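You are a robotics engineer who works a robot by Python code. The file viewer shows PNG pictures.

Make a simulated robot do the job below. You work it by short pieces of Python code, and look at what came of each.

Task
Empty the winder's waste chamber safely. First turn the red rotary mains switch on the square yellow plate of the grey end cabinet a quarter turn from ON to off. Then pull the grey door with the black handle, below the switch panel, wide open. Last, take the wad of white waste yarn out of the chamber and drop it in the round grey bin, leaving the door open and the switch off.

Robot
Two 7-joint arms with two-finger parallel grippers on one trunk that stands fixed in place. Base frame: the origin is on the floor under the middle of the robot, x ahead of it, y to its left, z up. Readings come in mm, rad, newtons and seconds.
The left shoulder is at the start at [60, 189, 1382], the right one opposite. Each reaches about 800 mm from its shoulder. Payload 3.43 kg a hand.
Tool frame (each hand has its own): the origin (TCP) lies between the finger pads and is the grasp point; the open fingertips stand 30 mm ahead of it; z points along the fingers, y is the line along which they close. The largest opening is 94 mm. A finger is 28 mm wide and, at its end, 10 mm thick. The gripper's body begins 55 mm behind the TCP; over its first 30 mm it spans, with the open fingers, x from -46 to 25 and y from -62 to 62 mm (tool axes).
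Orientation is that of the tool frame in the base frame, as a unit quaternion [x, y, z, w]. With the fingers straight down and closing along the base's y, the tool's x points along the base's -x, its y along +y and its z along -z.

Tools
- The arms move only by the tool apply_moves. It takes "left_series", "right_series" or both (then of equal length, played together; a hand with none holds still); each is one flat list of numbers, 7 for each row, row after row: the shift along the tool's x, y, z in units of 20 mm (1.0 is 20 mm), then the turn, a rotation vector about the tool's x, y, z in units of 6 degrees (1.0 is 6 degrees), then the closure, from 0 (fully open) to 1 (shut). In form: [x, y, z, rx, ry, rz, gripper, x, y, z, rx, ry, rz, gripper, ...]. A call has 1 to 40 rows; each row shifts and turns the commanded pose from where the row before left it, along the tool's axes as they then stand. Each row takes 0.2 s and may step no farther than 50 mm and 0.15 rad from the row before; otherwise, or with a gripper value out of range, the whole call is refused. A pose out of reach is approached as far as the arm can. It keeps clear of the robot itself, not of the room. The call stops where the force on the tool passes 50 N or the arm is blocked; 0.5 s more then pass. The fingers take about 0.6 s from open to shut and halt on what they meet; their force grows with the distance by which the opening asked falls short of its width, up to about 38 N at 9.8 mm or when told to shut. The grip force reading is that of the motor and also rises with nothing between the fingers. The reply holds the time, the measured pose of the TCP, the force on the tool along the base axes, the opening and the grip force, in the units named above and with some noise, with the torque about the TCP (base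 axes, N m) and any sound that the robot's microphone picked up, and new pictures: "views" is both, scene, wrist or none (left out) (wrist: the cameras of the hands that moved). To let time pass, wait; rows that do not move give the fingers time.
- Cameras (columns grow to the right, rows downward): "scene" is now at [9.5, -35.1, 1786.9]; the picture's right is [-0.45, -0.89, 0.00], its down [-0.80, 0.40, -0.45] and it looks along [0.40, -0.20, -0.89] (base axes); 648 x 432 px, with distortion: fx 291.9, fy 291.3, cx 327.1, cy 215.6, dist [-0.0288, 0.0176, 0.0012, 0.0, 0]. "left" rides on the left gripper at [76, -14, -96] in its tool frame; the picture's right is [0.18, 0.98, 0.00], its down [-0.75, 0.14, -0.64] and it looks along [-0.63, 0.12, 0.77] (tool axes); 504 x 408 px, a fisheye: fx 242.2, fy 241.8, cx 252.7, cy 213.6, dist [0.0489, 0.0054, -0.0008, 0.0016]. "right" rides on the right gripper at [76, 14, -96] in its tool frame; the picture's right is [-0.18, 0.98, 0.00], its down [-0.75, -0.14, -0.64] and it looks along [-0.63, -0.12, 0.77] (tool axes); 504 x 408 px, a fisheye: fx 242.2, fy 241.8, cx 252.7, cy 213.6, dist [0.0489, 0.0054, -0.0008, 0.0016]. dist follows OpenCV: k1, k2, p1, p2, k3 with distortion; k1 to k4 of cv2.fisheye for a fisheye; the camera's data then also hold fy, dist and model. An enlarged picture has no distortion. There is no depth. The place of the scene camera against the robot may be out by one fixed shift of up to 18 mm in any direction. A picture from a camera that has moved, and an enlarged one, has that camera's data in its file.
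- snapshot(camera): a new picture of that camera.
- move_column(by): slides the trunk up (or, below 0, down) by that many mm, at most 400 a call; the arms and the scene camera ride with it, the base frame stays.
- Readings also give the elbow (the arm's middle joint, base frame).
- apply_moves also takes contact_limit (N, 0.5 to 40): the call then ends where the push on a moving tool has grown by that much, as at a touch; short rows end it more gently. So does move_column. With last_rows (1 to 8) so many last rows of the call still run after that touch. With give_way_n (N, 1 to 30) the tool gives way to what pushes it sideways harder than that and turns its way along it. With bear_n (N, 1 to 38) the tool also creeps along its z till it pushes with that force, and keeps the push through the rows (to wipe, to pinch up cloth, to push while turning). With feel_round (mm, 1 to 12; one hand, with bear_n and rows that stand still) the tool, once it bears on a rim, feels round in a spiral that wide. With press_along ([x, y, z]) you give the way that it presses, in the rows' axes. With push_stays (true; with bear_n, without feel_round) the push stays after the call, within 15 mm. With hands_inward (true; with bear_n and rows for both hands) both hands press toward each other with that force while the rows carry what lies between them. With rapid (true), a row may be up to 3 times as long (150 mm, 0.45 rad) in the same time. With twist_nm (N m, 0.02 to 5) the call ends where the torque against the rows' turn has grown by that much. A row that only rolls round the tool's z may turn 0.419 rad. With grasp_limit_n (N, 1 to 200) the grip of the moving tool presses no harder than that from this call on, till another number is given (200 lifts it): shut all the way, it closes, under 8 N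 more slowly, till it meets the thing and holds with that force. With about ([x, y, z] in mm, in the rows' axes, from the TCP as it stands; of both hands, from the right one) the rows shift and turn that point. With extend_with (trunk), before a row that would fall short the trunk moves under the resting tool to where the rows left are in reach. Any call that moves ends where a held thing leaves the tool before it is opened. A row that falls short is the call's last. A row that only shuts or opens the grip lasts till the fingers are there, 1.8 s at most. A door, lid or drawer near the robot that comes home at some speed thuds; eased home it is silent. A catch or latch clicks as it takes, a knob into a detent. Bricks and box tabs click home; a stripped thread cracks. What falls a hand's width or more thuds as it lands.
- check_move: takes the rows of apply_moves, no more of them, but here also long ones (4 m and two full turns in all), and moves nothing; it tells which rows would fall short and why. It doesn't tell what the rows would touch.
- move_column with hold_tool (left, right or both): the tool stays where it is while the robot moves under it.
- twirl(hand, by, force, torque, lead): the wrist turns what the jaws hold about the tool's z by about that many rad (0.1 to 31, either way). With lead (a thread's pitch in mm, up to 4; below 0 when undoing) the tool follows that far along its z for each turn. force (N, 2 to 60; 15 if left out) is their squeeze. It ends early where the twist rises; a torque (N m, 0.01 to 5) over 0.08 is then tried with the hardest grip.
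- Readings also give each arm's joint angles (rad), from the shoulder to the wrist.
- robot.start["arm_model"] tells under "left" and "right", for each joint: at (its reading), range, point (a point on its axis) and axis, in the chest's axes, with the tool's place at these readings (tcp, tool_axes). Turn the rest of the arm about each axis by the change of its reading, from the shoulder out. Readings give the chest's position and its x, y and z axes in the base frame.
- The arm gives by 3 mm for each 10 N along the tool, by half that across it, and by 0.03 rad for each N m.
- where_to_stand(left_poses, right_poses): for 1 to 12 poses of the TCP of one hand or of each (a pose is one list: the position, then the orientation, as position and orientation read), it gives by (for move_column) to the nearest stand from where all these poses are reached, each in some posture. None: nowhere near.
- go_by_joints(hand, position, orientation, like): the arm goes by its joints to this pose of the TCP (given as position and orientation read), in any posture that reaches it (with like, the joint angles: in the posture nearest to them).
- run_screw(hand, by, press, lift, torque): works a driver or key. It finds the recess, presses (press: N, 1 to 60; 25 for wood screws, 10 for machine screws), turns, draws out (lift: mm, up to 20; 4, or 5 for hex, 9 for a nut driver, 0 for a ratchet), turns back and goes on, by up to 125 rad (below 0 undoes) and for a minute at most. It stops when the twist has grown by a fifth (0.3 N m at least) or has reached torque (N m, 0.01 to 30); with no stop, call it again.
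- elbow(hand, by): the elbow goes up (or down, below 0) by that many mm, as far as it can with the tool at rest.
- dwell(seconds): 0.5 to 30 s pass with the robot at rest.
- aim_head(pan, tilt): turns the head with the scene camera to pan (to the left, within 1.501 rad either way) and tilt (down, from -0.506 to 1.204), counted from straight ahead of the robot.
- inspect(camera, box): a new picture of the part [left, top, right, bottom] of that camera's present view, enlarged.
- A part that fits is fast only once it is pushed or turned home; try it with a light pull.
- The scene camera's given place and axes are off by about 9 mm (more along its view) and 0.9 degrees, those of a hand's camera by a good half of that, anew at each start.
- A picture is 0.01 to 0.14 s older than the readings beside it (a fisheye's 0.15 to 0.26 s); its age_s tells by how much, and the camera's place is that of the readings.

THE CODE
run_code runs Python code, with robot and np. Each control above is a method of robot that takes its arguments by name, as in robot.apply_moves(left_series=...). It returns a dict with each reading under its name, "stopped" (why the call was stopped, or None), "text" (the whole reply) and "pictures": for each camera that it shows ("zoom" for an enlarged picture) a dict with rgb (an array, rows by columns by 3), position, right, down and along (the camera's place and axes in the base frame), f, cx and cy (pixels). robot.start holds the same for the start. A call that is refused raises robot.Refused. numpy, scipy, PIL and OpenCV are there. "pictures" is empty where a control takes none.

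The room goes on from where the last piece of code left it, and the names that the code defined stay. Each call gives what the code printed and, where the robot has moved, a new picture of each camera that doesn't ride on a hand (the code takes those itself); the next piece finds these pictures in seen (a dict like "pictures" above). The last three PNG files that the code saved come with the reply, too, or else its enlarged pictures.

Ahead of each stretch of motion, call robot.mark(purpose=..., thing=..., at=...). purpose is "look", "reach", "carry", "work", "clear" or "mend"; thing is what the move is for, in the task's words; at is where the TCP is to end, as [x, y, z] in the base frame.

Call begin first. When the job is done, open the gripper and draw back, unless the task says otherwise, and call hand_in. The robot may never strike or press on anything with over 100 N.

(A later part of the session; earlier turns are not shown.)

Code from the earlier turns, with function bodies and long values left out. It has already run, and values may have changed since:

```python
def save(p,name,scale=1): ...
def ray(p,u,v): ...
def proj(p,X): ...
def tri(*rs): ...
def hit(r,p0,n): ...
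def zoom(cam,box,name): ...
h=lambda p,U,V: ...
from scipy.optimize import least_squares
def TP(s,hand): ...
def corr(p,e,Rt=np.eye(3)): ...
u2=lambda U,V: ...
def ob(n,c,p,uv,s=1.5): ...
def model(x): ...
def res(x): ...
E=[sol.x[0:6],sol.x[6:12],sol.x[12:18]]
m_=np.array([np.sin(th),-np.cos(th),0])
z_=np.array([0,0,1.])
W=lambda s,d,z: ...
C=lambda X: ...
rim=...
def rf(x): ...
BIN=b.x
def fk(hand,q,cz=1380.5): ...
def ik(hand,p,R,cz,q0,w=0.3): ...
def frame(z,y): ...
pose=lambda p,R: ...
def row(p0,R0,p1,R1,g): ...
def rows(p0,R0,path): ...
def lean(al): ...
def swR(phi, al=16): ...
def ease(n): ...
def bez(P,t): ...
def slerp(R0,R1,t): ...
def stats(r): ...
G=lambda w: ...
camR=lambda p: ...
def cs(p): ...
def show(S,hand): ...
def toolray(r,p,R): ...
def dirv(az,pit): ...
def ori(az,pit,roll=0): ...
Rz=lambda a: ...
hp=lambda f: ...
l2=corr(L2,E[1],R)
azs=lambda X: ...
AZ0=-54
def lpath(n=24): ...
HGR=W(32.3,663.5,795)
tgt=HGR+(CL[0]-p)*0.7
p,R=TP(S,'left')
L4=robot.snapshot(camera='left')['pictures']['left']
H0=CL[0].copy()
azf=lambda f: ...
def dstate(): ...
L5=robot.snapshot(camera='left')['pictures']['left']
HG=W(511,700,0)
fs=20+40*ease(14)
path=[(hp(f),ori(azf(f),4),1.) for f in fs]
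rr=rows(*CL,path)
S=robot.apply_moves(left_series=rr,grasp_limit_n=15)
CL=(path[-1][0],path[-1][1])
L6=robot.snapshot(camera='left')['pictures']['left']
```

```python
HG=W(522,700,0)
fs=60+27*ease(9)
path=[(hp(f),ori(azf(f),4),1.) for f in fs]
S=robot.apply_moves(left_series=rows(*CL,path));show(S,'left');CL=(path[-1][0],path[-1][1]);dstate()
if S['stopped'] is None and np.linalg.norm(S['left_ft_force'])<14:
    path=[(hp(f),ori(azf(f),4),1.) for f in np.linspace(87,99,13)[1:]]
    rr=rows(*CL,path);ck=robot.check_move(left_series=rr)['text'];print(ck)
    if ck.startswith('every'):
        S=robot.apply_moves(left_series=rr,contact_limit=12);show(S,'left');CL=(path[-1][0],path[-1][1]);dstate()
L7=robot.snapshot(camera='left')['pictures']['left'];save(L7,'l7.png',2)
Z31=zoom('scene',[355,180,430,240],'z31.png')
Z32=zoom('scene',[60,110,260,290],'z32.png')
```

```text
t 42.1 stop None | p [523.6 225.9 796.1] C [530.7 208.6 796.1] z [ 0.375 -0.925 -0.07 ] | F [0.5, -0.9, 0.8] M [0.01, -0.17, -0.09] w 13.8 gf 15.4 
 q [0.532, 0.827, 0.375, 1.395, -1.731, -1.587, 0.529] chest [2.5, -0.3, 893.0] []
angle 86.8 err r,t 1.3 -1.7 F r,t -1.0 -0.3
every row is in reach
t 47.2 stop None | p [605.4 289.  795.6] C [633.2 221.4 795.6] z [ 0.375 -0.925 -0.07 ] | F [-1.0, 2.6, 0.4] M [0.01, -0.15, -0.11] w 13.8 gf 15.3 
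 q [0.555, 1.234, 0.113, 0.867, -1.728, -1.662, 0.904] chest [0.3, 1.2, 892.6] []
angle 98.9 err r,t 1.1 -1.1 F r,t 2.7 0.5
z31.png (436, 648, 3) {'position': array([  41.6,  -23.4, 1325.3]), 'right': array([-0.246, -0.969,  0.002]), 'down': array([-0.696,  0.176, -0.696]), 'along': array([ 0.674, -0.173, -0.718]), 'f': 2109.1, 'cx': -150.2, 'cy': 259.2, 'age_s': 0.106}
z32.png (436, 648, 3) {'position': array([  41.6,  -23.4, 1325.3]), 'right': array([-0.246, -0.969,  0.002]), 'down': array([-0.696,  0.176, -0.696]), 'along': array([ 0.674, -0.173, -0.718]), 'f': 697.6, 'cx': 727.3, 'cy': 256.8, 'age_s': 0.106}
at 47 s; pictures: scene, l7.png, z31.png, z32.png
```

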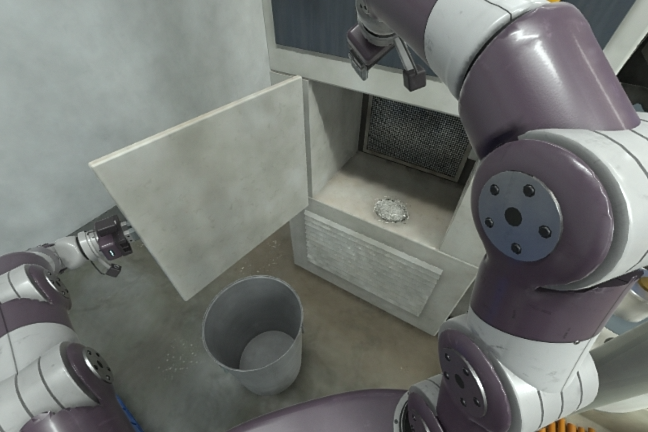

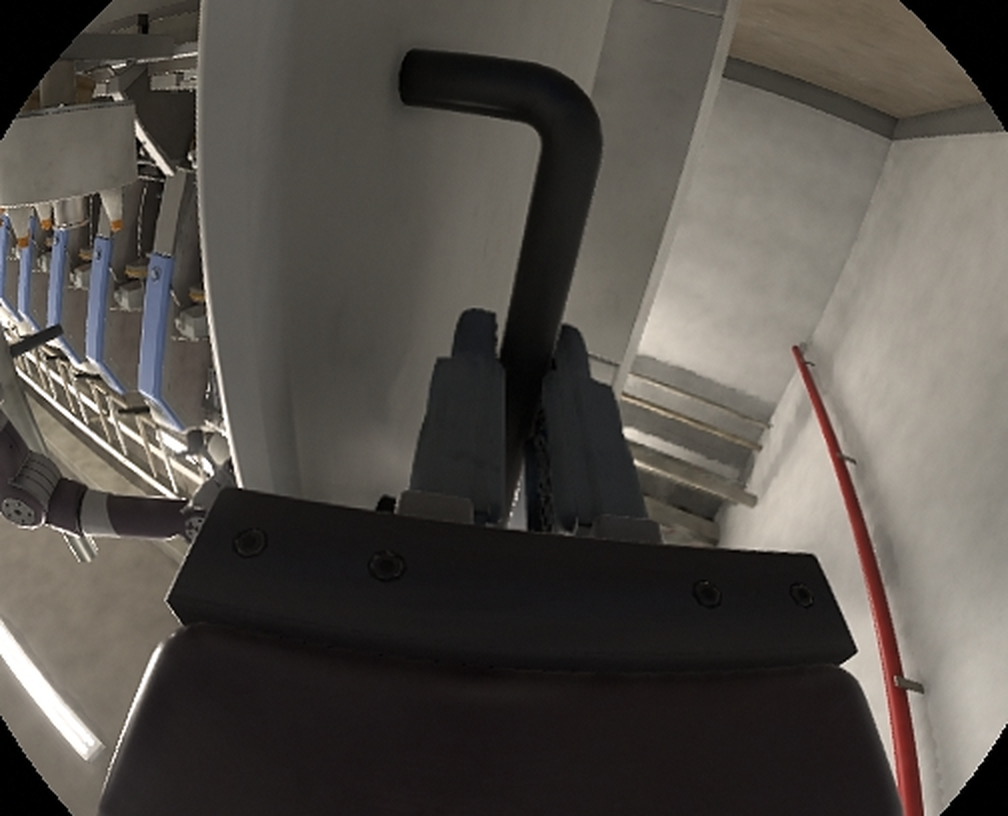

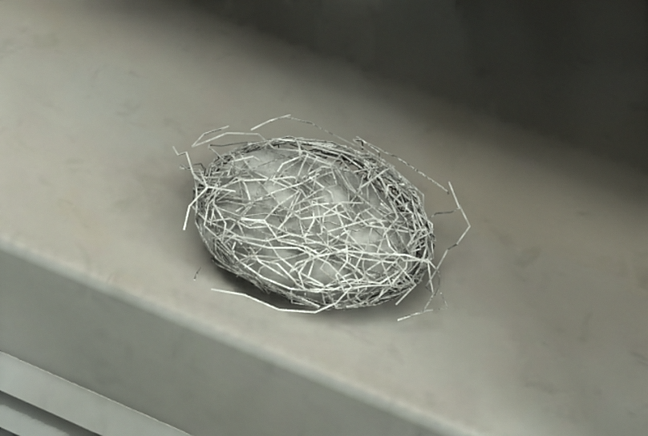

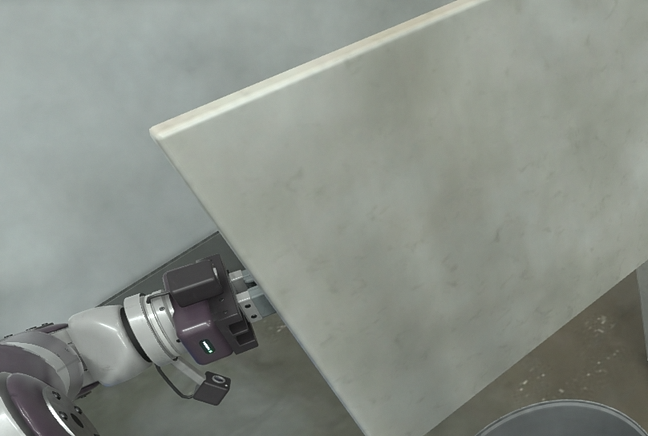

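```python
p,R=CL;LP=np.array([505,420,800.])
path=[(p,R,G(27))]+[(bez([p,p-90*R[:,2],p-135*R[:,2],LP],t),R,G(27)) for t in ease(10)]
rr=rows(*CL,path);ck=robot.check_move(left_series=rr)['text'];print(stats(rr),ck)
if ck.startswith('every'):
    robot.mark(purpose='clear',thing='grey door with the black handle',at=list(map(float,LP)))
    S=robot.apply_moves(left_series=rr);show(S,'left');CL=(path[-1][0],path[-1][1])
Z33=zoom('scene',[290,70,490,270],'z33.png');z33=cs(Z33)
z31=cs(Z31)
print('front edge',[C(hit(ray(z31,*uv),W(0,722,0),m_)) for uv in [(0,241),(455,436)]])
print('wad',[C(hit(ray(z31,*uv),[0,0,575],z_)).round() for uv in [(314,223),(193,203),(435,243),(295,138),(335,309)]])
L8=robot.snapshot(camera='left')['pictures']['left'];save(L8,'l8.png',2)
```

```text
(11, np.float64(24.599413363147114), np.float64(0.0)) every row is in reach
t 50.0 stop None | p [505.3 418.9 800.3] C [653.7  58.7 800.3] z [ 0.376 -0.924 -0.07 ] | F [-0.1, -0.6, -0.8] M [-0.02, -0.02, -0.02] w 26.9 gf 0.0 
 q [0.853, 1.258, 0.099, 0.813, -1.906, -1.906, 0.888] chest [-0.1, 1.1, 892.6] []
z33.png (436, 648, 3) {'position': array([  41.1,  -23.5, 1325.3]), 'right': array([-0.247, -0.969,  0.002]), 'down': array([-0.696,  0.176, -0.696]), 'along': array([ 0.674, -0.173, -0.718]), 'f': 628.3, 'cx': 186.7, 'cy': 318.2, 'age_s': 0.12}
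front edge [array([341.521, 722.   , 550.436]), array([ 98.267, 722.   , 547.412])]
wad [array([203., 792., 575.]), array([261., 774., 575.]), array([146., 810., 575.]), array([235., 846., 575.]), array([172., 743., 575.])]
at 50 s; pictures: scene, z33.png, l8.png
```

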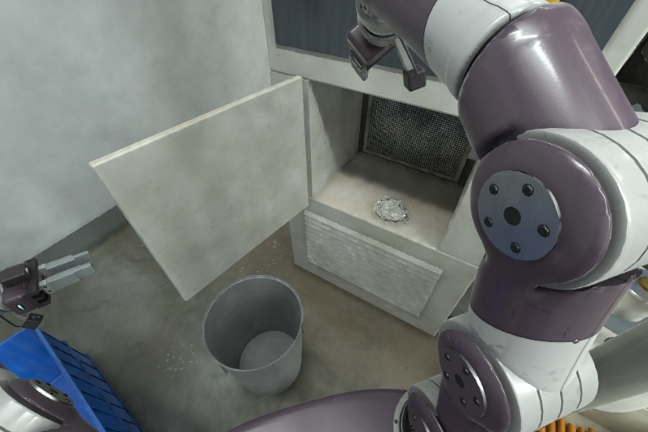

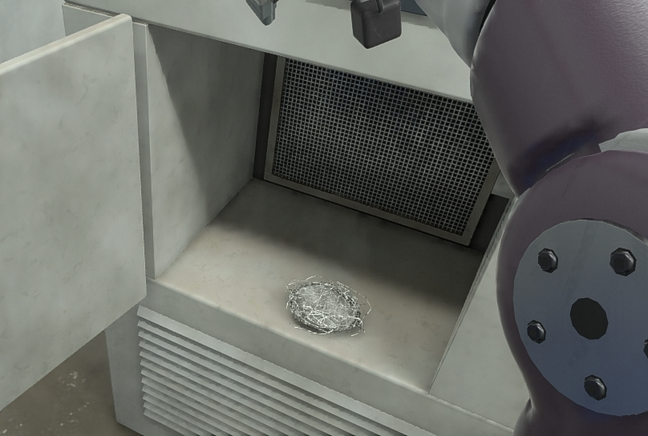

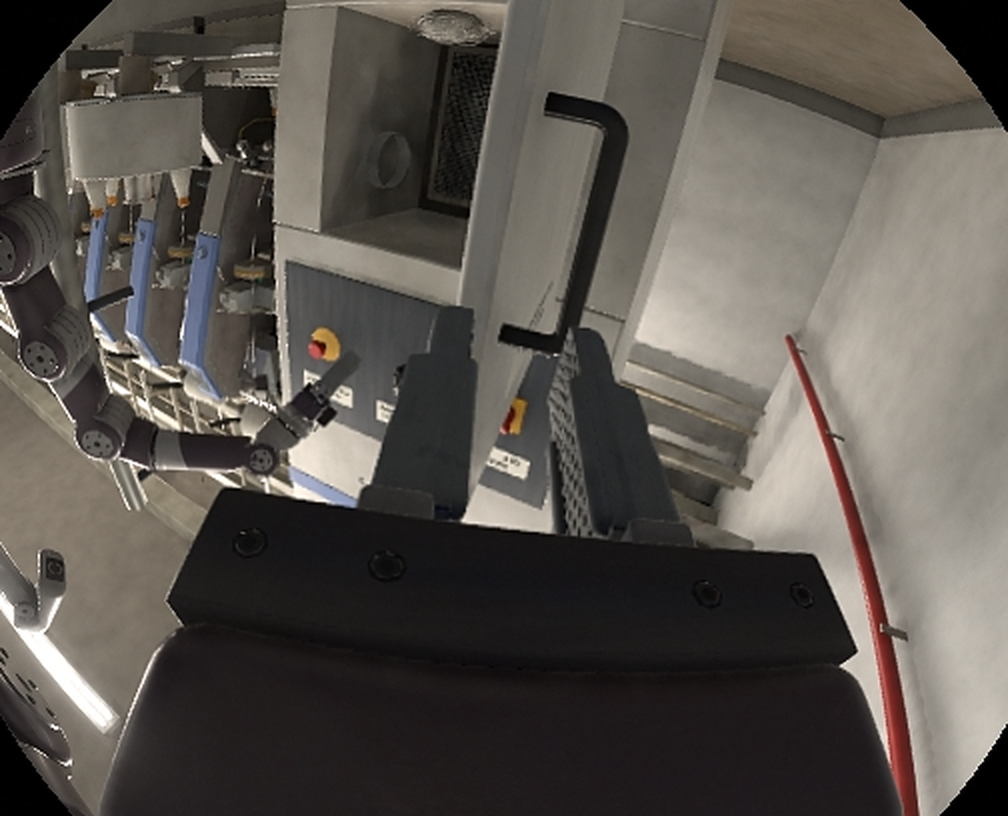

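```python
p,R=TP(S,'left')
Z34=zoom('left',[195,0,265,50],'z34.png');z34=corr(Z34,E[1],R);save(Z34,'z34.png',2)
Z35=zoom('scene',[365,187,420,232],'z35.png');z35=cs(Z35);save(Z35,'z35.png',2)
l8=corr(L8,E[1],R)
for n,a,b in [('open BR',(338,7),(429,392))]:
    X,er=tri(h(l8,*a),ray(z33,*b));print(n,C(X),er)
print('open TR',C(hit(h(l8,321,233),W(0,722,0),m_)),'TL',C(hit(ray(z33,147,26),W(0,722,0),m_)),'BL',C(hit(ray(z33,156,280),W(0,722,0),m_)))
print('back',C(hit(ray(z33,253,179),[0,0,549],z_)))
```

```text
z34.png (504, 504, 3) {'position': array([453.2, 507.5, 732. ]), 'right': array([ 0.906,  0.383, -0.179]), 'down': array([-0.094,  0.596,  0.797]), 'along': array([ 0.412, -0.706,  0.577]), 'f': 1307.4, 'cx': 414.3, 'cy': 1522.5, 'age_s': 0.206}
z35.png (436, 648, 3) {'position': array([  41.1,  -23.5, 1325.3]), 'right': array([-0.247, -0.969,  0.002]), 'down': array([-0.696,  0.176, -0.696]), 'along': array([ 0.674, -0.173, -0.718]), 'f': 2815.9, 'cx': -308.8, 'cy': 277.3, 'age_s': 0.12}
open BR [  2.594 728.746 551.539] [0.9989877559067046, 0.9989877559068738]
open TR [ 12.415 722.    994.707] TL [491.526 722.    999.217] BL [495.344 722.    553.872]
back [ 494.098 1106.684  549.   ]
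at 50 s; pictures: z34.png, z35.png
```

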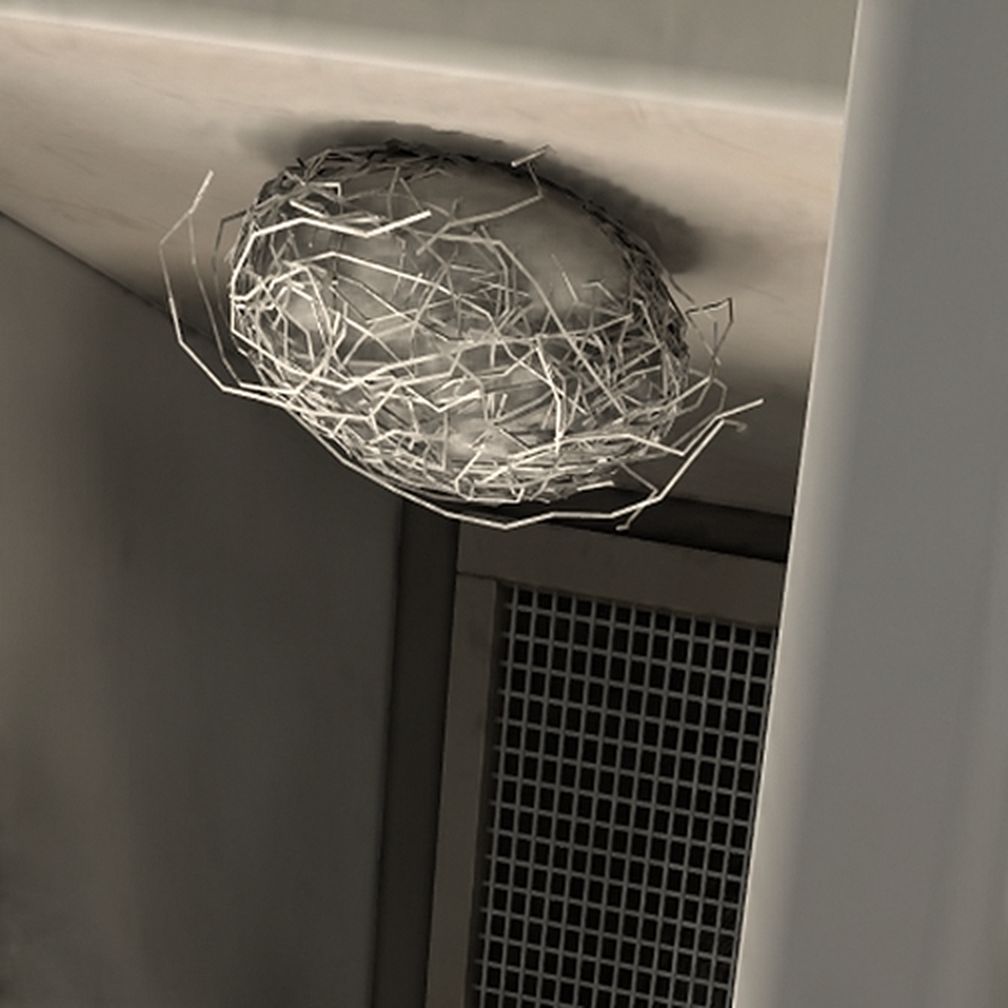

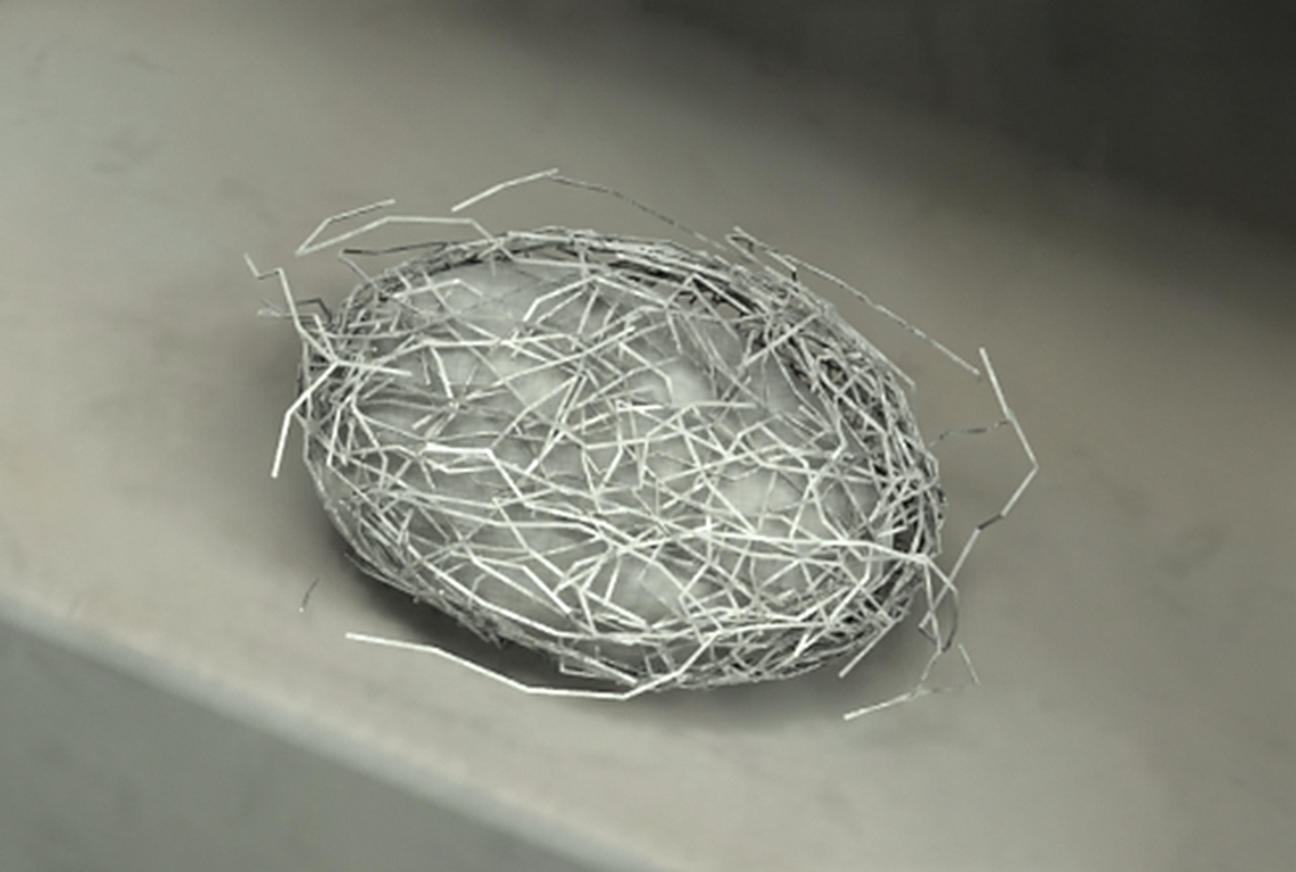

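```python
sil=[(z35,[(303,400),(325,500),(380,580),(490,635),(600,678),(700,688),(800,672),(890,625),(942,520),(915,420),(840,325),(740,262),(650,240),(550,232),(450,248),(350,300)]),
(z34,[(228,290),(245,215),(310,162),(400,143),(500,160),(600,215),(670,290),(688,360),(665,435),(600,482),(510,503),(420,488),(330,440),(255,370)])]
RS=[h(p_,*uv) for p_,l in sil for uv in l]
def ef(x):
    A=np.diag(1/x[3:6])@Rz(x[6]).T;o=[]
    for a,d in RS:
        a2=A@(a-x[:3]);d2=A@d;d2/=np.linalg.norm(d2);o.append(40*(np.linalg.norm(np.cross(a2,d2))-1))
    return o
w=least_squares(ef,[*W(203,792,577),60,45,30,40]);print(w.x,C(w.x[:3]),np.std(w.fun))
print(np.sqrt(np.diag(np.linalg.inv(w.jac.T@w.jac)))*np.std(w.fun))
WAD=w.x[:3]
```

```text
[ 705.28  -419.113  574.746   61.033   49.63    30.313   47.322] [205.245 794.323 574.746] 1.0220746993746699
[0.46  0.627 0.35  0.617 0.76  0.39  2.479]
at 50 s; pictures: none, as the robot has not moved
```

```python
zg=dirv(0,61);RG=frame(zg,-dirv(-43,0));print(RG)
TG=WAD-30*zg;PG=TG-70*zg
p,R=TP(S,'right');CR=(p,R)
path=[(bez([p,p+[0,-50,-150],PG-170*zg,PG],t),slerp(R,RG,t),G(75+19*min(1,2*t))) for t in ease(22)]
rr=rows(*CR,path);ck=robot.check_move(right_series=rows(*CR,path+[(TG+4*zg,RG,0.)]))['text'];print(stats(rr),ck)
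q=np.array(S['right_joint angles'])
for P_,R_,g in path[::3]+[(TG,RG,0)]:
    q,er=ik('right',P_,R_,892,q);print(C(P_).round(),q.round(2),round(er,1),[C(x).round().tolist() for x in fk('right',q,892)[2][[3,5]]])
if ck.startswith('every'):
    robot.mark(purpose='reach',thing='wad of white waste yarn',at=list(map(float,TG)))
    S=robot.apply_moves(right_series=rr);show(S,'right');CR=(path[-1][0],path[-1][1])
    p,R=TP(S,'right');print(p-CR[0])
    R4=robot.snapshot(camera='right')['pictures']['right'];save(R4,'r4.png',2);r4=corr(R4,E[2],R)
    Z36=zoom('left',[175,0,265,80],'z36.png');save(Z36,'z36.png',2)
    Z37=zoom('scene',[350,165,450,245],'z37.png')
```

```text
[[-0.638 -0.598  0.485]
 [-0.684  0.729  0.   ]
 [-0.354 -0.332 -0.875]]
(22, np.float64(37.20467375595417), np.float64(0.03702147802376579)) every row is in reach
[ 218.  545. 1158.] [-0.07  0.12 -0.06  1.38 -0.51  0.89 -0.15] 0.0 [[-42.0, 218.0, 1207.0], [157.0, 389.0, 1278.0]]
[ 207.  558. 1113.] [ 0.    0.08 -0.01  1.5  -0.44  0.75 -0.23] 0.0 [[-48.0, 218.0, 1207.0], [143.0, 410.0, 1240.0]]
[ 188.  586. 1040.] [ 0.13  0.09  0.07  1.63 -0.29  0.54 -0.42] 0.0 [[-46.0, 234.0, 1202.0], [121.0, 449.0, 1177.0]]
[167. 627. 947.] [ 0.27  0.19  0.17  1.67  0.01  0.35 -0.83] 0.0 [[-31.0, 281.0, 1184.0], [96.0, 505.0, 1096.0]]
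[152. 675. 849.] [ 0.38  0.37  0.33  1.49  0.41  0.3  -1.35] 0.0 [[-16.0, 349.0, 1139.0], [79.0, 569.0, 1009.0]]
[150. 717. 761.] [ 0.43  0.65  0.36  1.25  0.53  0.36 -1.56] 0.0 [[-3.0, 410.0, 1075.0], [78.0, 627.0, 931.0]]
[160. 746. 698.] [ 0.44  0.93  0.28  1.03  0.47  0.45 -1.55] 0.0 [[8.0, 447.0, 1012.0], [88.0, 668.0, 873.0]]
[171. 760. 662.] [ 0.43  1.13  0.19  0.86  0.41  0.54 -1.5 ] 0.0 [[16.0, 463.0, 967.0], [100.0, 690.0, 842.0]]
[195. 784. 601.] [ 0.41  1.58 -0.05  0.48  0.31  0.69 -1.36] 0.0 [[28.0, 473.0, 864.0], [124.0, 714.0, 780.0]]
t 54.9 stop None | p [ 656.1 -421.   663.2] C [169.  761.  663.2] z [ 0.481  0.002 -0.877] | F [-1.0, -0.4, 0.2] M [0.01, -0.01, -0.04] w 94.1 gf 0.1 
 q [0.44, 1.126, 0.175, 0.881, 0.421, 0.534, -1.513] chest [1.5, 0.6, 892.5] []
[-0.699 -1.887  0.992]
z36.png (504, 504, 3) {'position': array([453.4, 507.1, 732.5]), 'right': array([ 0.906,  0.383, -0.178]), 'down': array([-0.094,  0.596,  0.798]), 'along': array([ 0.411, -0.706,  0.576]), 'f': 868.9, 'cx': 410.4, 'cy': 1030.0, 'age_s': 0.189}
z37.png (436, 648, 3) {'position': array([  42.1,  -24.6, 1325.3]), 'right': array([-0.247, -0.969,  0.001]), 'down': array([-0.697,  0.177, -0.695]), 'along': array([ 0.674, -0.172, -0.719]), 'f': 1581.3, 'cx': -73.1, 'cy': 276.4, 'age_s': 0.102}
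at 55 s; pictures: scene, r4.png, z36.png, z37.png
```

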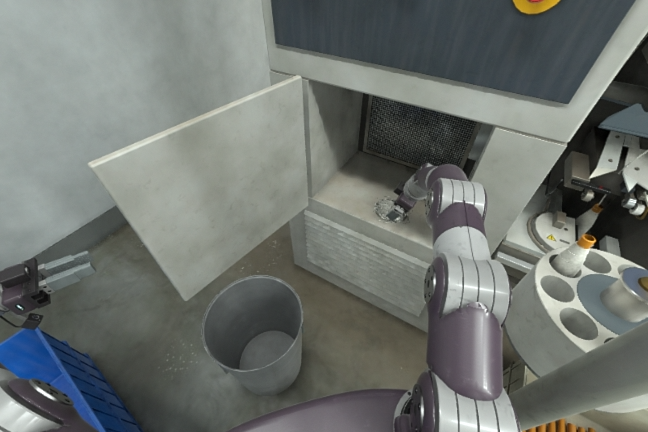

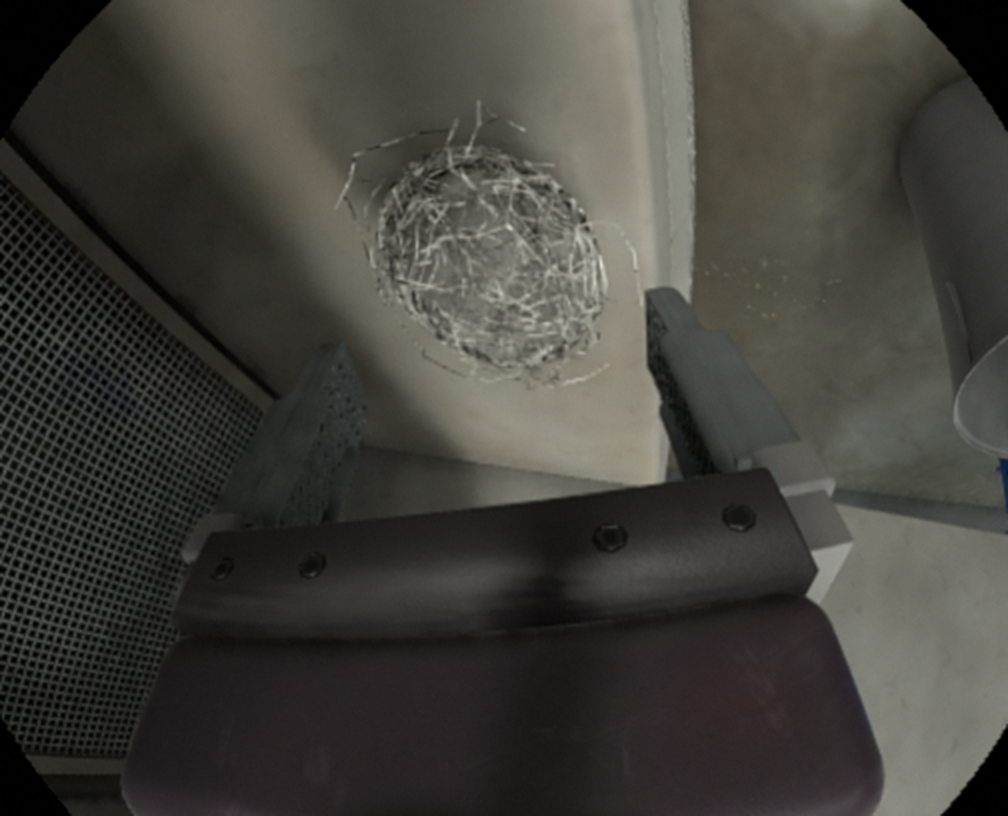

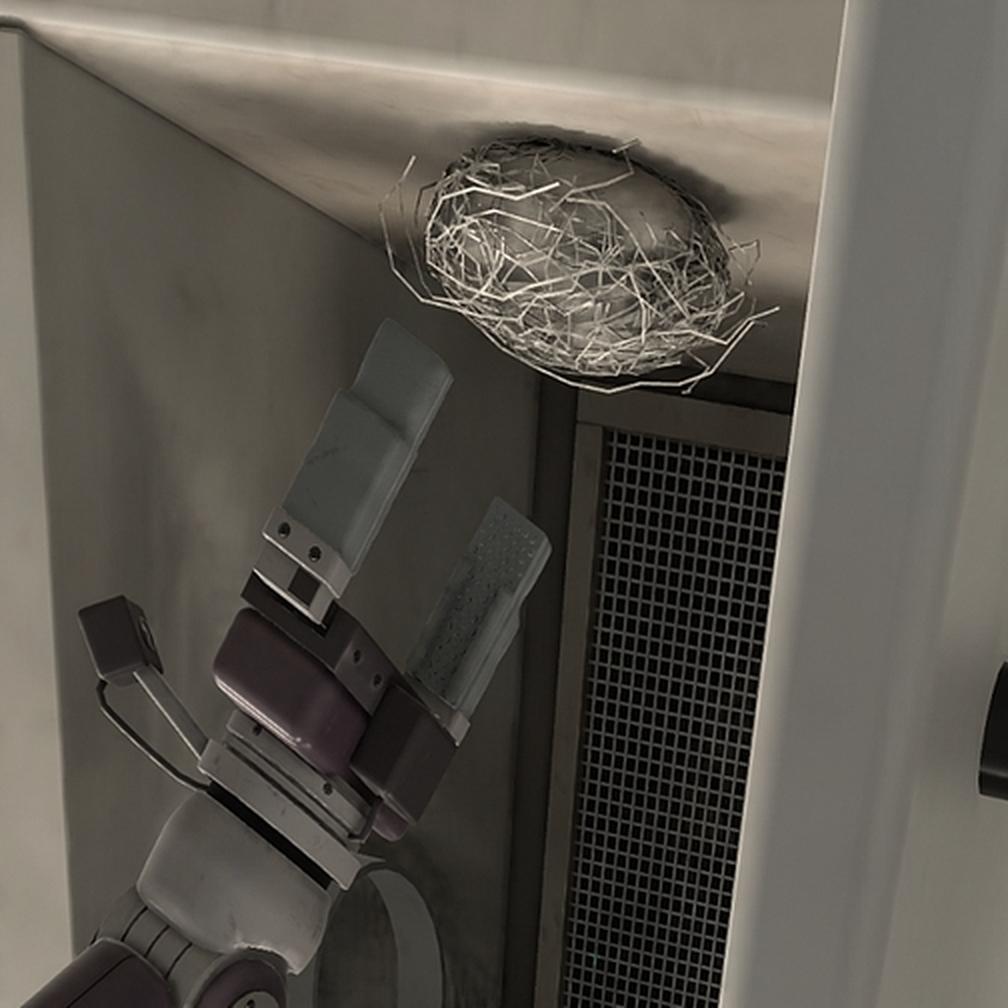

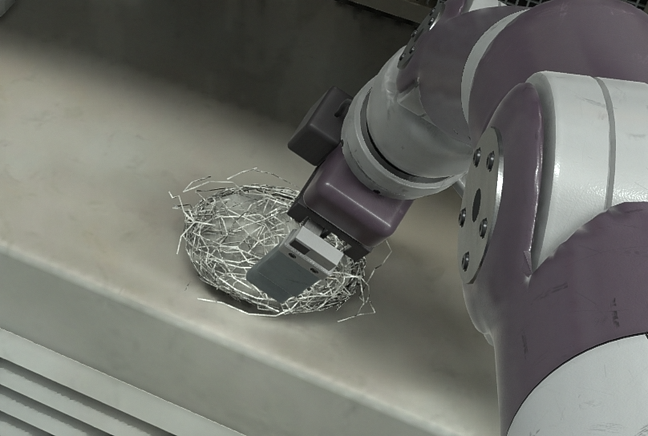

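```python
pl2,Rl2=TP(S,'left');z36=corr(Z36,E[1],Rl2);z37=cs(Z37)
for nm,x in [('near outer +x',[14,57,30]),('near outer -x',[-14,57,30]),('far inner +x',[14,-47,30]),('far inner -x',[-14,-47,30])]:
    print(nm,proj(z36,p+R@x)*2+.5,proj(z37,p+R@x))
RS=[h(p_,*uv) for p_,l in sil for uv in l]+2*[h(r4,*uv) for uv in [(377,240),(385,198),(420,162),(470,146),(520,158),(565,190),(595,235),(607,285),(597,335),(565,362),(520,371),(470,360),(420,325),(388,285)]]
w=least_squares(ef,w.x);print(w.x,C(w.x[:3]),np.std(w.fun),R.T@(w.x[:3]-p))
print('floor edge',[C(hit(h(r4,*uv),W(0,725,0),m_)) for uv in [(634,20),(647,150),(657,280)]], [C(hit(h(r4,*uv),[0,0,550],z_)) for uv in [(634,20),(647,150),(657,280)]])
print('floor edge L',[C(hit(h(z36,*uv),W(0,725,0),m_)) for uv in [(300,47),(800,100)]])
Z38=zoom('right',[160,45,330,205],'z38.png');save(Z38,'z38.png',2)
```

```text
near outer +x [[378.994 316.707]] [[286.426 297.595]]
near outer -x [[437.671 362.485]] [[248.348 271.763]]
far inner +x [[489.741 496.248]] [[366.869 168.996]]
far inner -x [[540.66  536.066]] [[329.818 144.152]]
[ 705.518 -420.967  574.084   61.593   50.025   30.254   48.434] [204.108 795.807 574.084] 0.9439068084299695 [ -0.222  -0.454 101.9  ]
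floor edge [array([100.388, 725.   , 584.599]), array([138.206, 725.   , 586.752]), array([200.776, 725.   , 577.959])] [array([110.164, 728.605, 550.   ]), array([159.368, 728.893, 550.   ]), array([228.374, 727.775, 550.   ])]
floor edge L [array([131.359, 725.   , 546.18 ]), array([325.324, 725.   , 543.628])]
z38.png (504, 504, 3) {'position': array([ 550.4, -463.1,  715.2]), 'right': array([-0.474,  0.841, -0.261]), 'down': array([0.255, 0.414, 0.874]), 'along': array([ 0.843,  0.347, -0.41 ]), 'f': 591.8, 'cx': 276.6, 'cy': 514.5, 'age_s': 0.22}
at 55 s; pictures: z38.png
```

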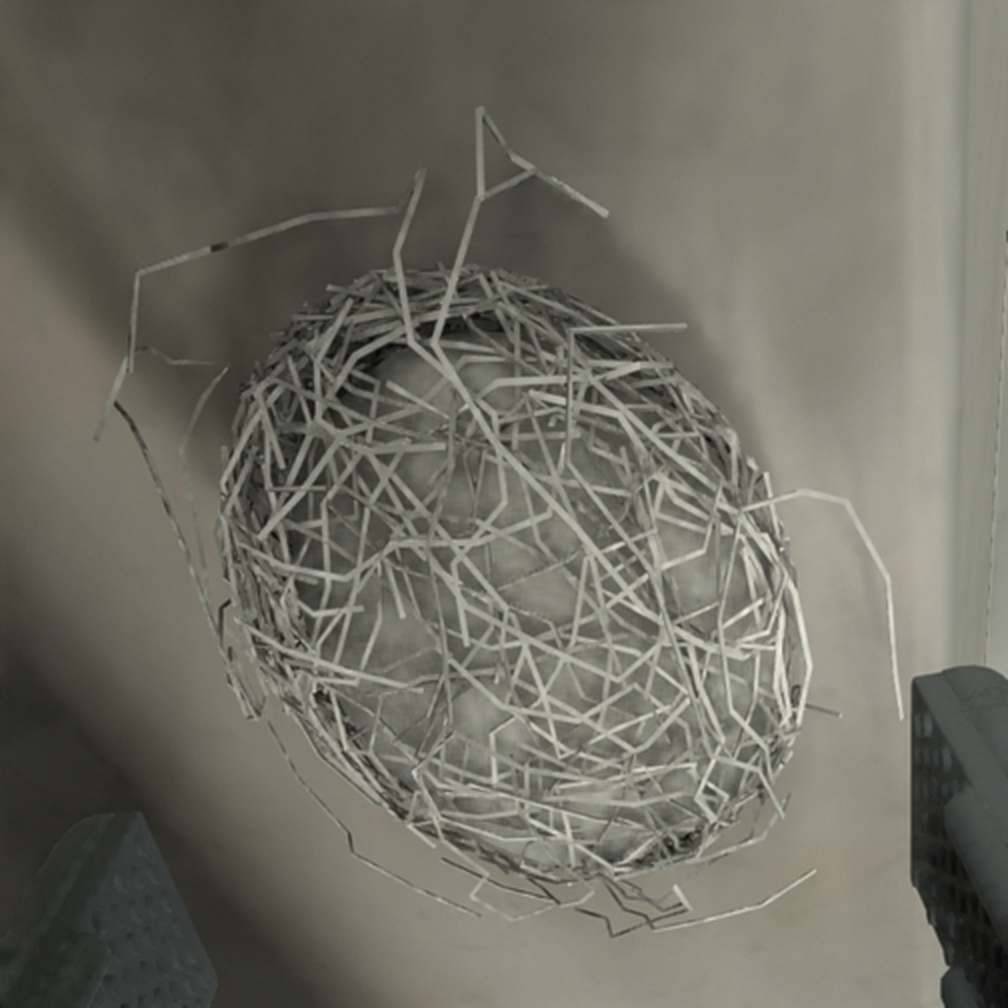

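```python
tgt=CR[0]+74*zg
path=[(CR[0]+(tgt-CR[0])*t,RG,0.) for t in np.arange(1,16)/15]
rr=rows(*CR,path);print(robot.check_move(right_series=rr)['text'])
robot.mark(purpose='reach',thing='wad of white waste yarn',at=list(map(float,tgt)))
p_pre=p.copy()
S=robot.apply_moves(right_series=rr,contact_limit=6);show(S,'right');p,R=TP(S,'right');print(R.T@(p-p_pre))
CR=(tgt,RG) if S['stopped'] is None else (p,R)
R5=robot.snapshot(camera='right')['pictures']['right'];save(R5,'r5.png',2)
Z39=zoom('left',[175,0,265,80],'z39.png');save(Z39,'z39.png',2)
Z40=zoom('scene',[350,165,450,245],'z40.png')
```

```text
every row is in reach
t 58.7 stop stopped in row 15 (right hand): the force on the tool changed by as much as was asked; the commanded pose now lies on the row's line, as far along as the tool got | p [ 692.7 -420.2  599.5] C [195.6 786.2 599.5] z [ 0.483  0.    -0.875] | F [0.7, -0.7, 1.2] M [0.06, 0.03, -0.04] w 94.1 gf 0.0 
 q [0.412, 1.613, -0.073, 0.44, 0.304, 0.714, -1.353] chest [1.5, 0.7, 892.5] []
[-1.453 -0.274 73.455]
z39.png (504, 504, 3) {'position': array([453.4, 507.3, 732.4]), 'right': array([ 0.906,  0.383, -0.178]), 'down': array([-0.094,  0.596,  0.798]), 'along': array([ 0.411, -0.706,  0.576]), 'f': 868.9, 'cx': 410.4, 'cy': 1030.0, 'age_s': 0.195}
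z40.png (436, 648, 3) {'position': array([  42.1,  -24.4, 1325.2]), 'right': array([-0.247, -0.969,  0.001]), 'down': array([-0.697,  0.176, -0.695]), 'along': array([ 0.674, -0.172, -0.719]), 'f': 1581.3, 'cx': -73.1, 'cy': 276.4, 'age_s': 0.109}
at 59 s; pictures: scene, r5.png, z39.png, z40.png
```

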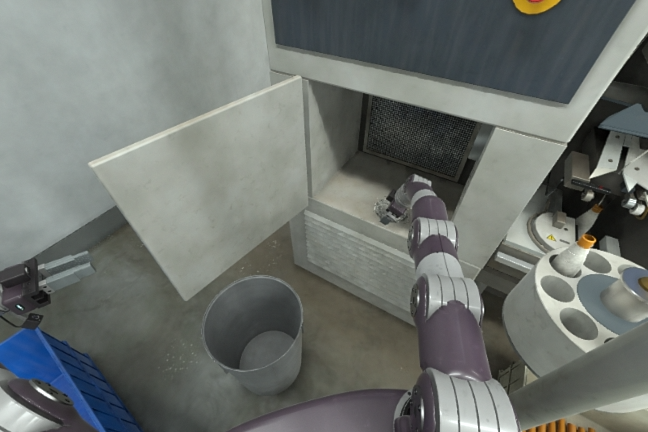

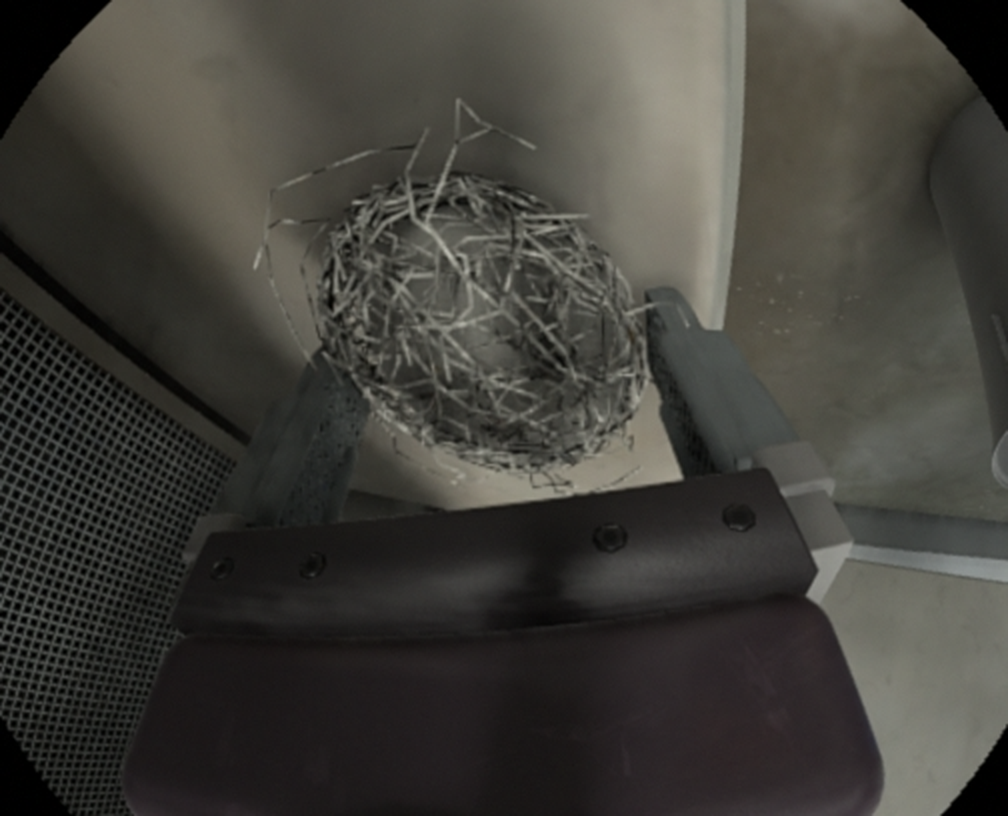

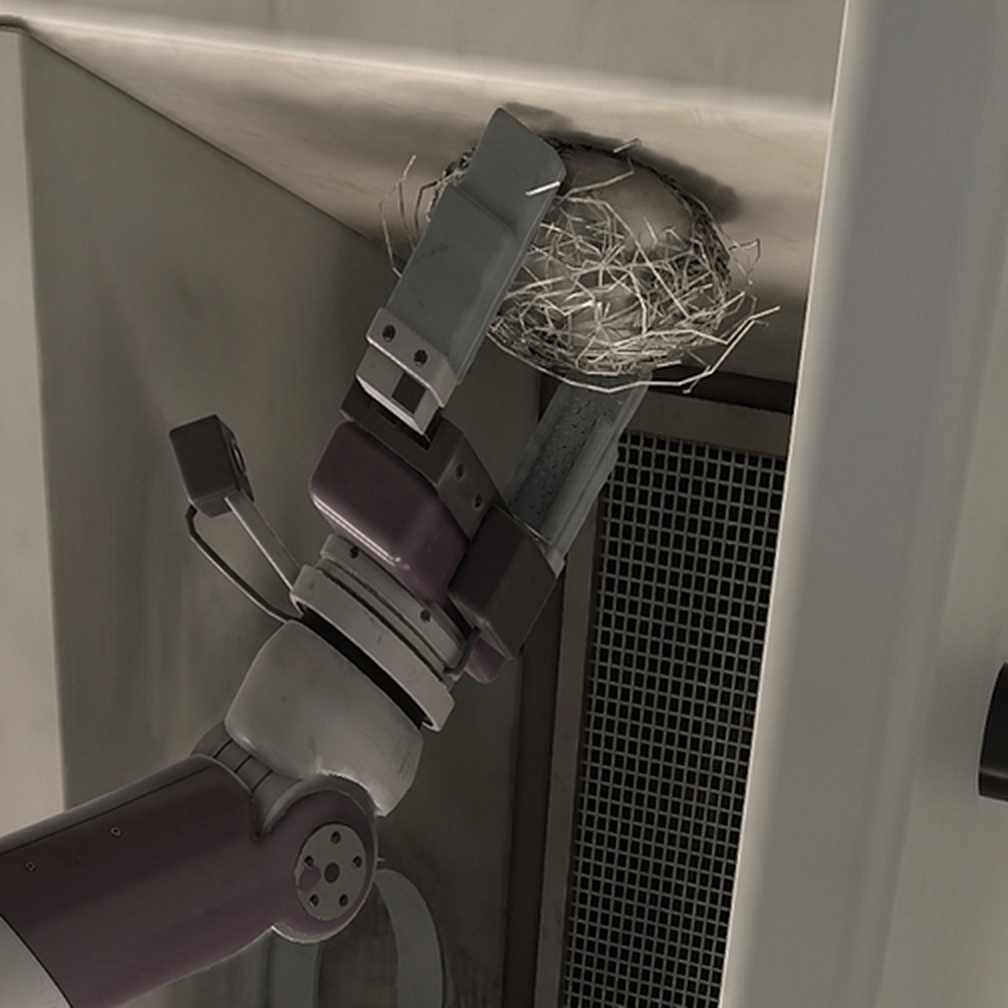

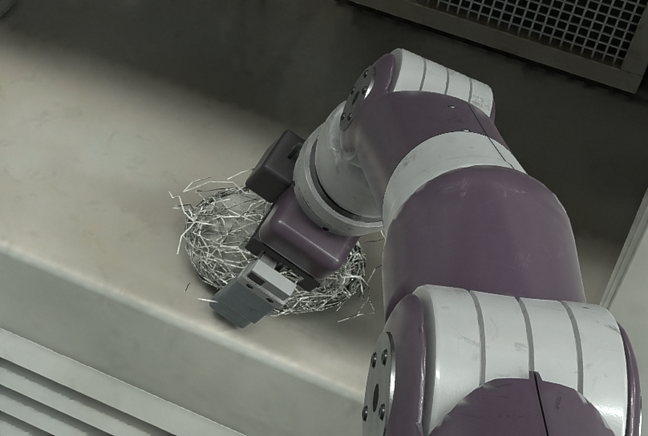

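```python
rr=[0,0,.04,0,0,0,G(86), 0,0,.05,0,0,0,G(76), 0,0,0,0,0,0,1.]
S=robot.apply_moves(right_series=rr,grasp_limit_n=12);show(S,'right');CR=(CR[0]+1.8*zg,CR[1])
R6=robot.snapshot(camera='right')['pictures']['right'];save(R6,'r6.png',2)
Z41=zoom('left',[175,0,265,80],'z41.png');save(Z41,'z41.png',2)
```

```text
t 64.6 stop None | p [ 693.2 -419.9  598.9] C [196.1 786.4 598.9] z [ 0.487 -0.005 -0.873] | F [0.3, -1.2, 0.2] M [-0.04, 0.0, 0.0] w 31.6 gf 7.0 
 q [0.41, 1.606, -0.058, 0.44, 0.302, 0.7, -1.351] chest [1.5, 0.7, 892.5] []
z41.png (504, 504, 3) {'position': array([453.4, 507.1, 732.4]), 'right': array([ 0.906,  0.382, -0.178]), 'down': array([-0.094,  0.596,  0.798]), 'along': array([ 0.411, -0.706,  0.576]), 'f': 868.9, 'cx': 410.4, 'cy': 1030.0, 'age_s': 0.19}
at 65 s; pictures: scene, r6.png, z41.png
```

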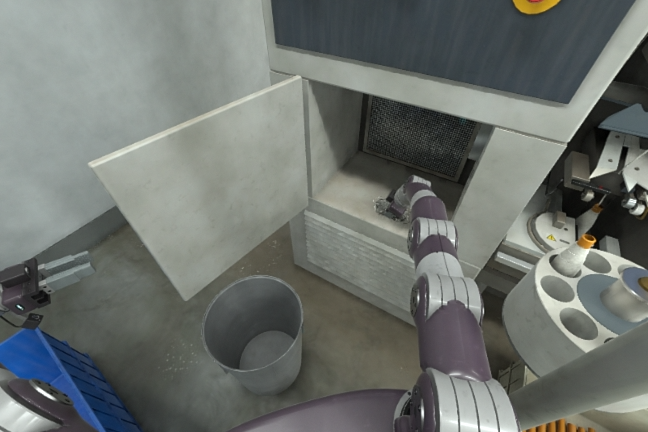

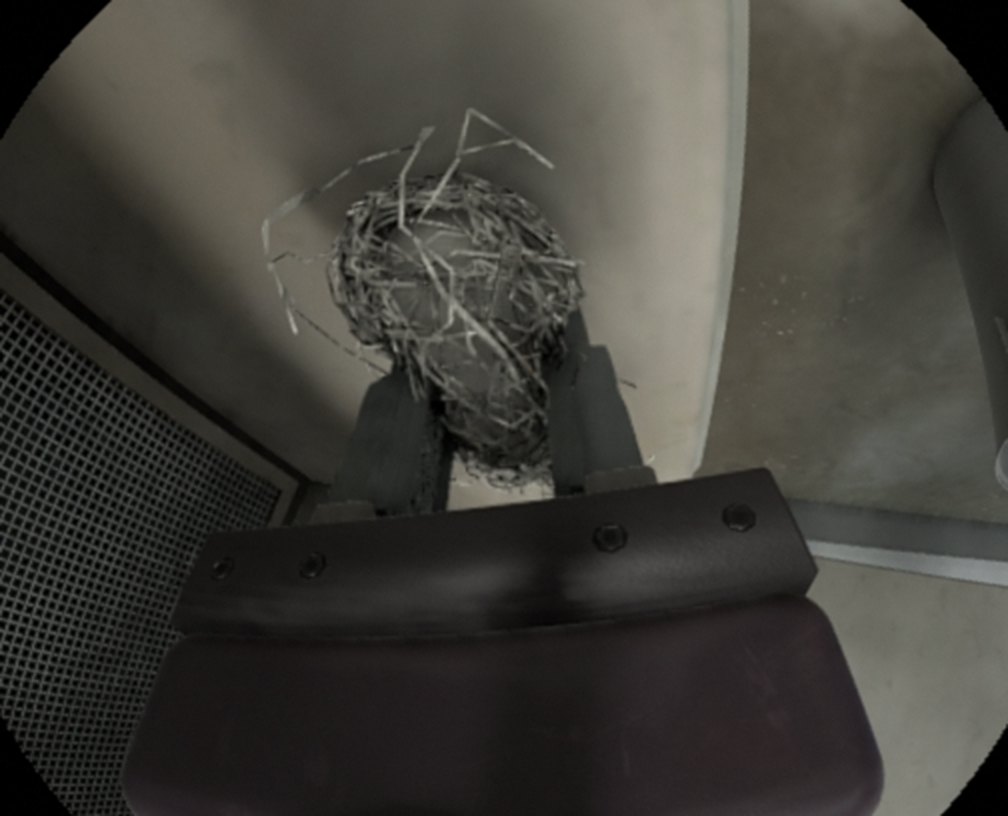

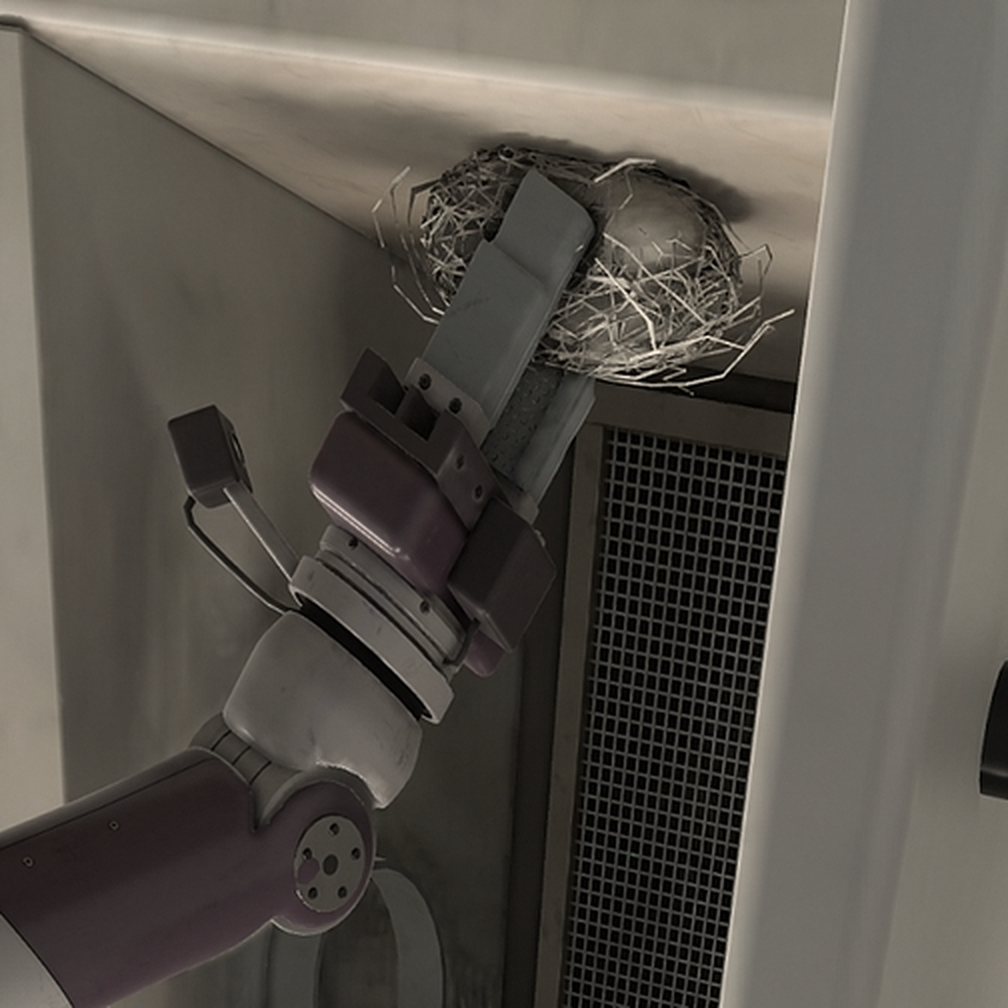

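```python
ps=cs(seen['scene'])
rim2=rim+[(ps,[(203,325),(253,277),(302,315),(262,367),(221,291),(289,287)]),(l2,[u2(374,272),u2(634,272),u2(505,393)])]
def rf(x): return [np.linalg.norm(hit(ray(p,*uv),[0,0,x[2]],z_)[:2]-x[:2])-x[3] for p,l in rim2 for uv in l]
b=least_squares(rf,BIN);print('bin',b.x,b.fun.round());BIN=b.x
zd=dirv(40,70);RD=frame(zd,-dirv(-5,0));TD=np.array([BIN[0]-3,BIN[1]-5,BIN[2]+15])-28*zd
robot.mark(purpose='carry',thing='wad of white waste yarn',at=list(map(float,TD)))
tgt=CR[0]+60*z_-15*m_
path=[(CR[0]+(tgt-CR[0])*t,CR[1],1.) for t in ease(5)]
S=robot.apply_moves(right_series=rows(*CR,path),grasp_limit_n=16);show(S,'right');CR=(path[-1][0],path[-1][1])
R7=robot.snapshot(camera='right')['pictures']['right'];save(R7,'r7.png',2)
Z42=zoom('left',[175,0,265,80],'z42.png');save(Z42,'z42.png',2)
```

```text
bin [496.135 117.494 415.408 159.092] [-0.  2.  1.  2.  0.  2. -1. -0.  2.  2.  1.  0.  2. -2. -3. -1. -4.  2.
 -4.  5. -3. -3.]
t 66.0 stop None | p [ 682.3 -409.6  657.4] C [195.6 771.4 657.4] z [ 0.485  0.    -0.874] | F [0.5, -0.3, -0.1] M [0.02, -0.01, 0.01] w 24.1 gf 11.5 
 q [0.4, 1.246, 0.117, 0.73, 0.339, 0.6, -1.389] chest [1.5, 0.7, 892.5] []
z42.png (504, 504, 3) {'position': array([453.4, 507.2, 732.4]), 'right': array([ 0.907,  0.382, -0.179]), 'down': array([-0.094,  0.596,  0.798]), 'along': array([ 0.411, -0.706,  0.576]), 'f': 868.9, 'cx': 410.4, 'cy': 1030.0, 'age_s': 0.212}
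at 66 s; pictures: scene, r7.png, z42.png
```

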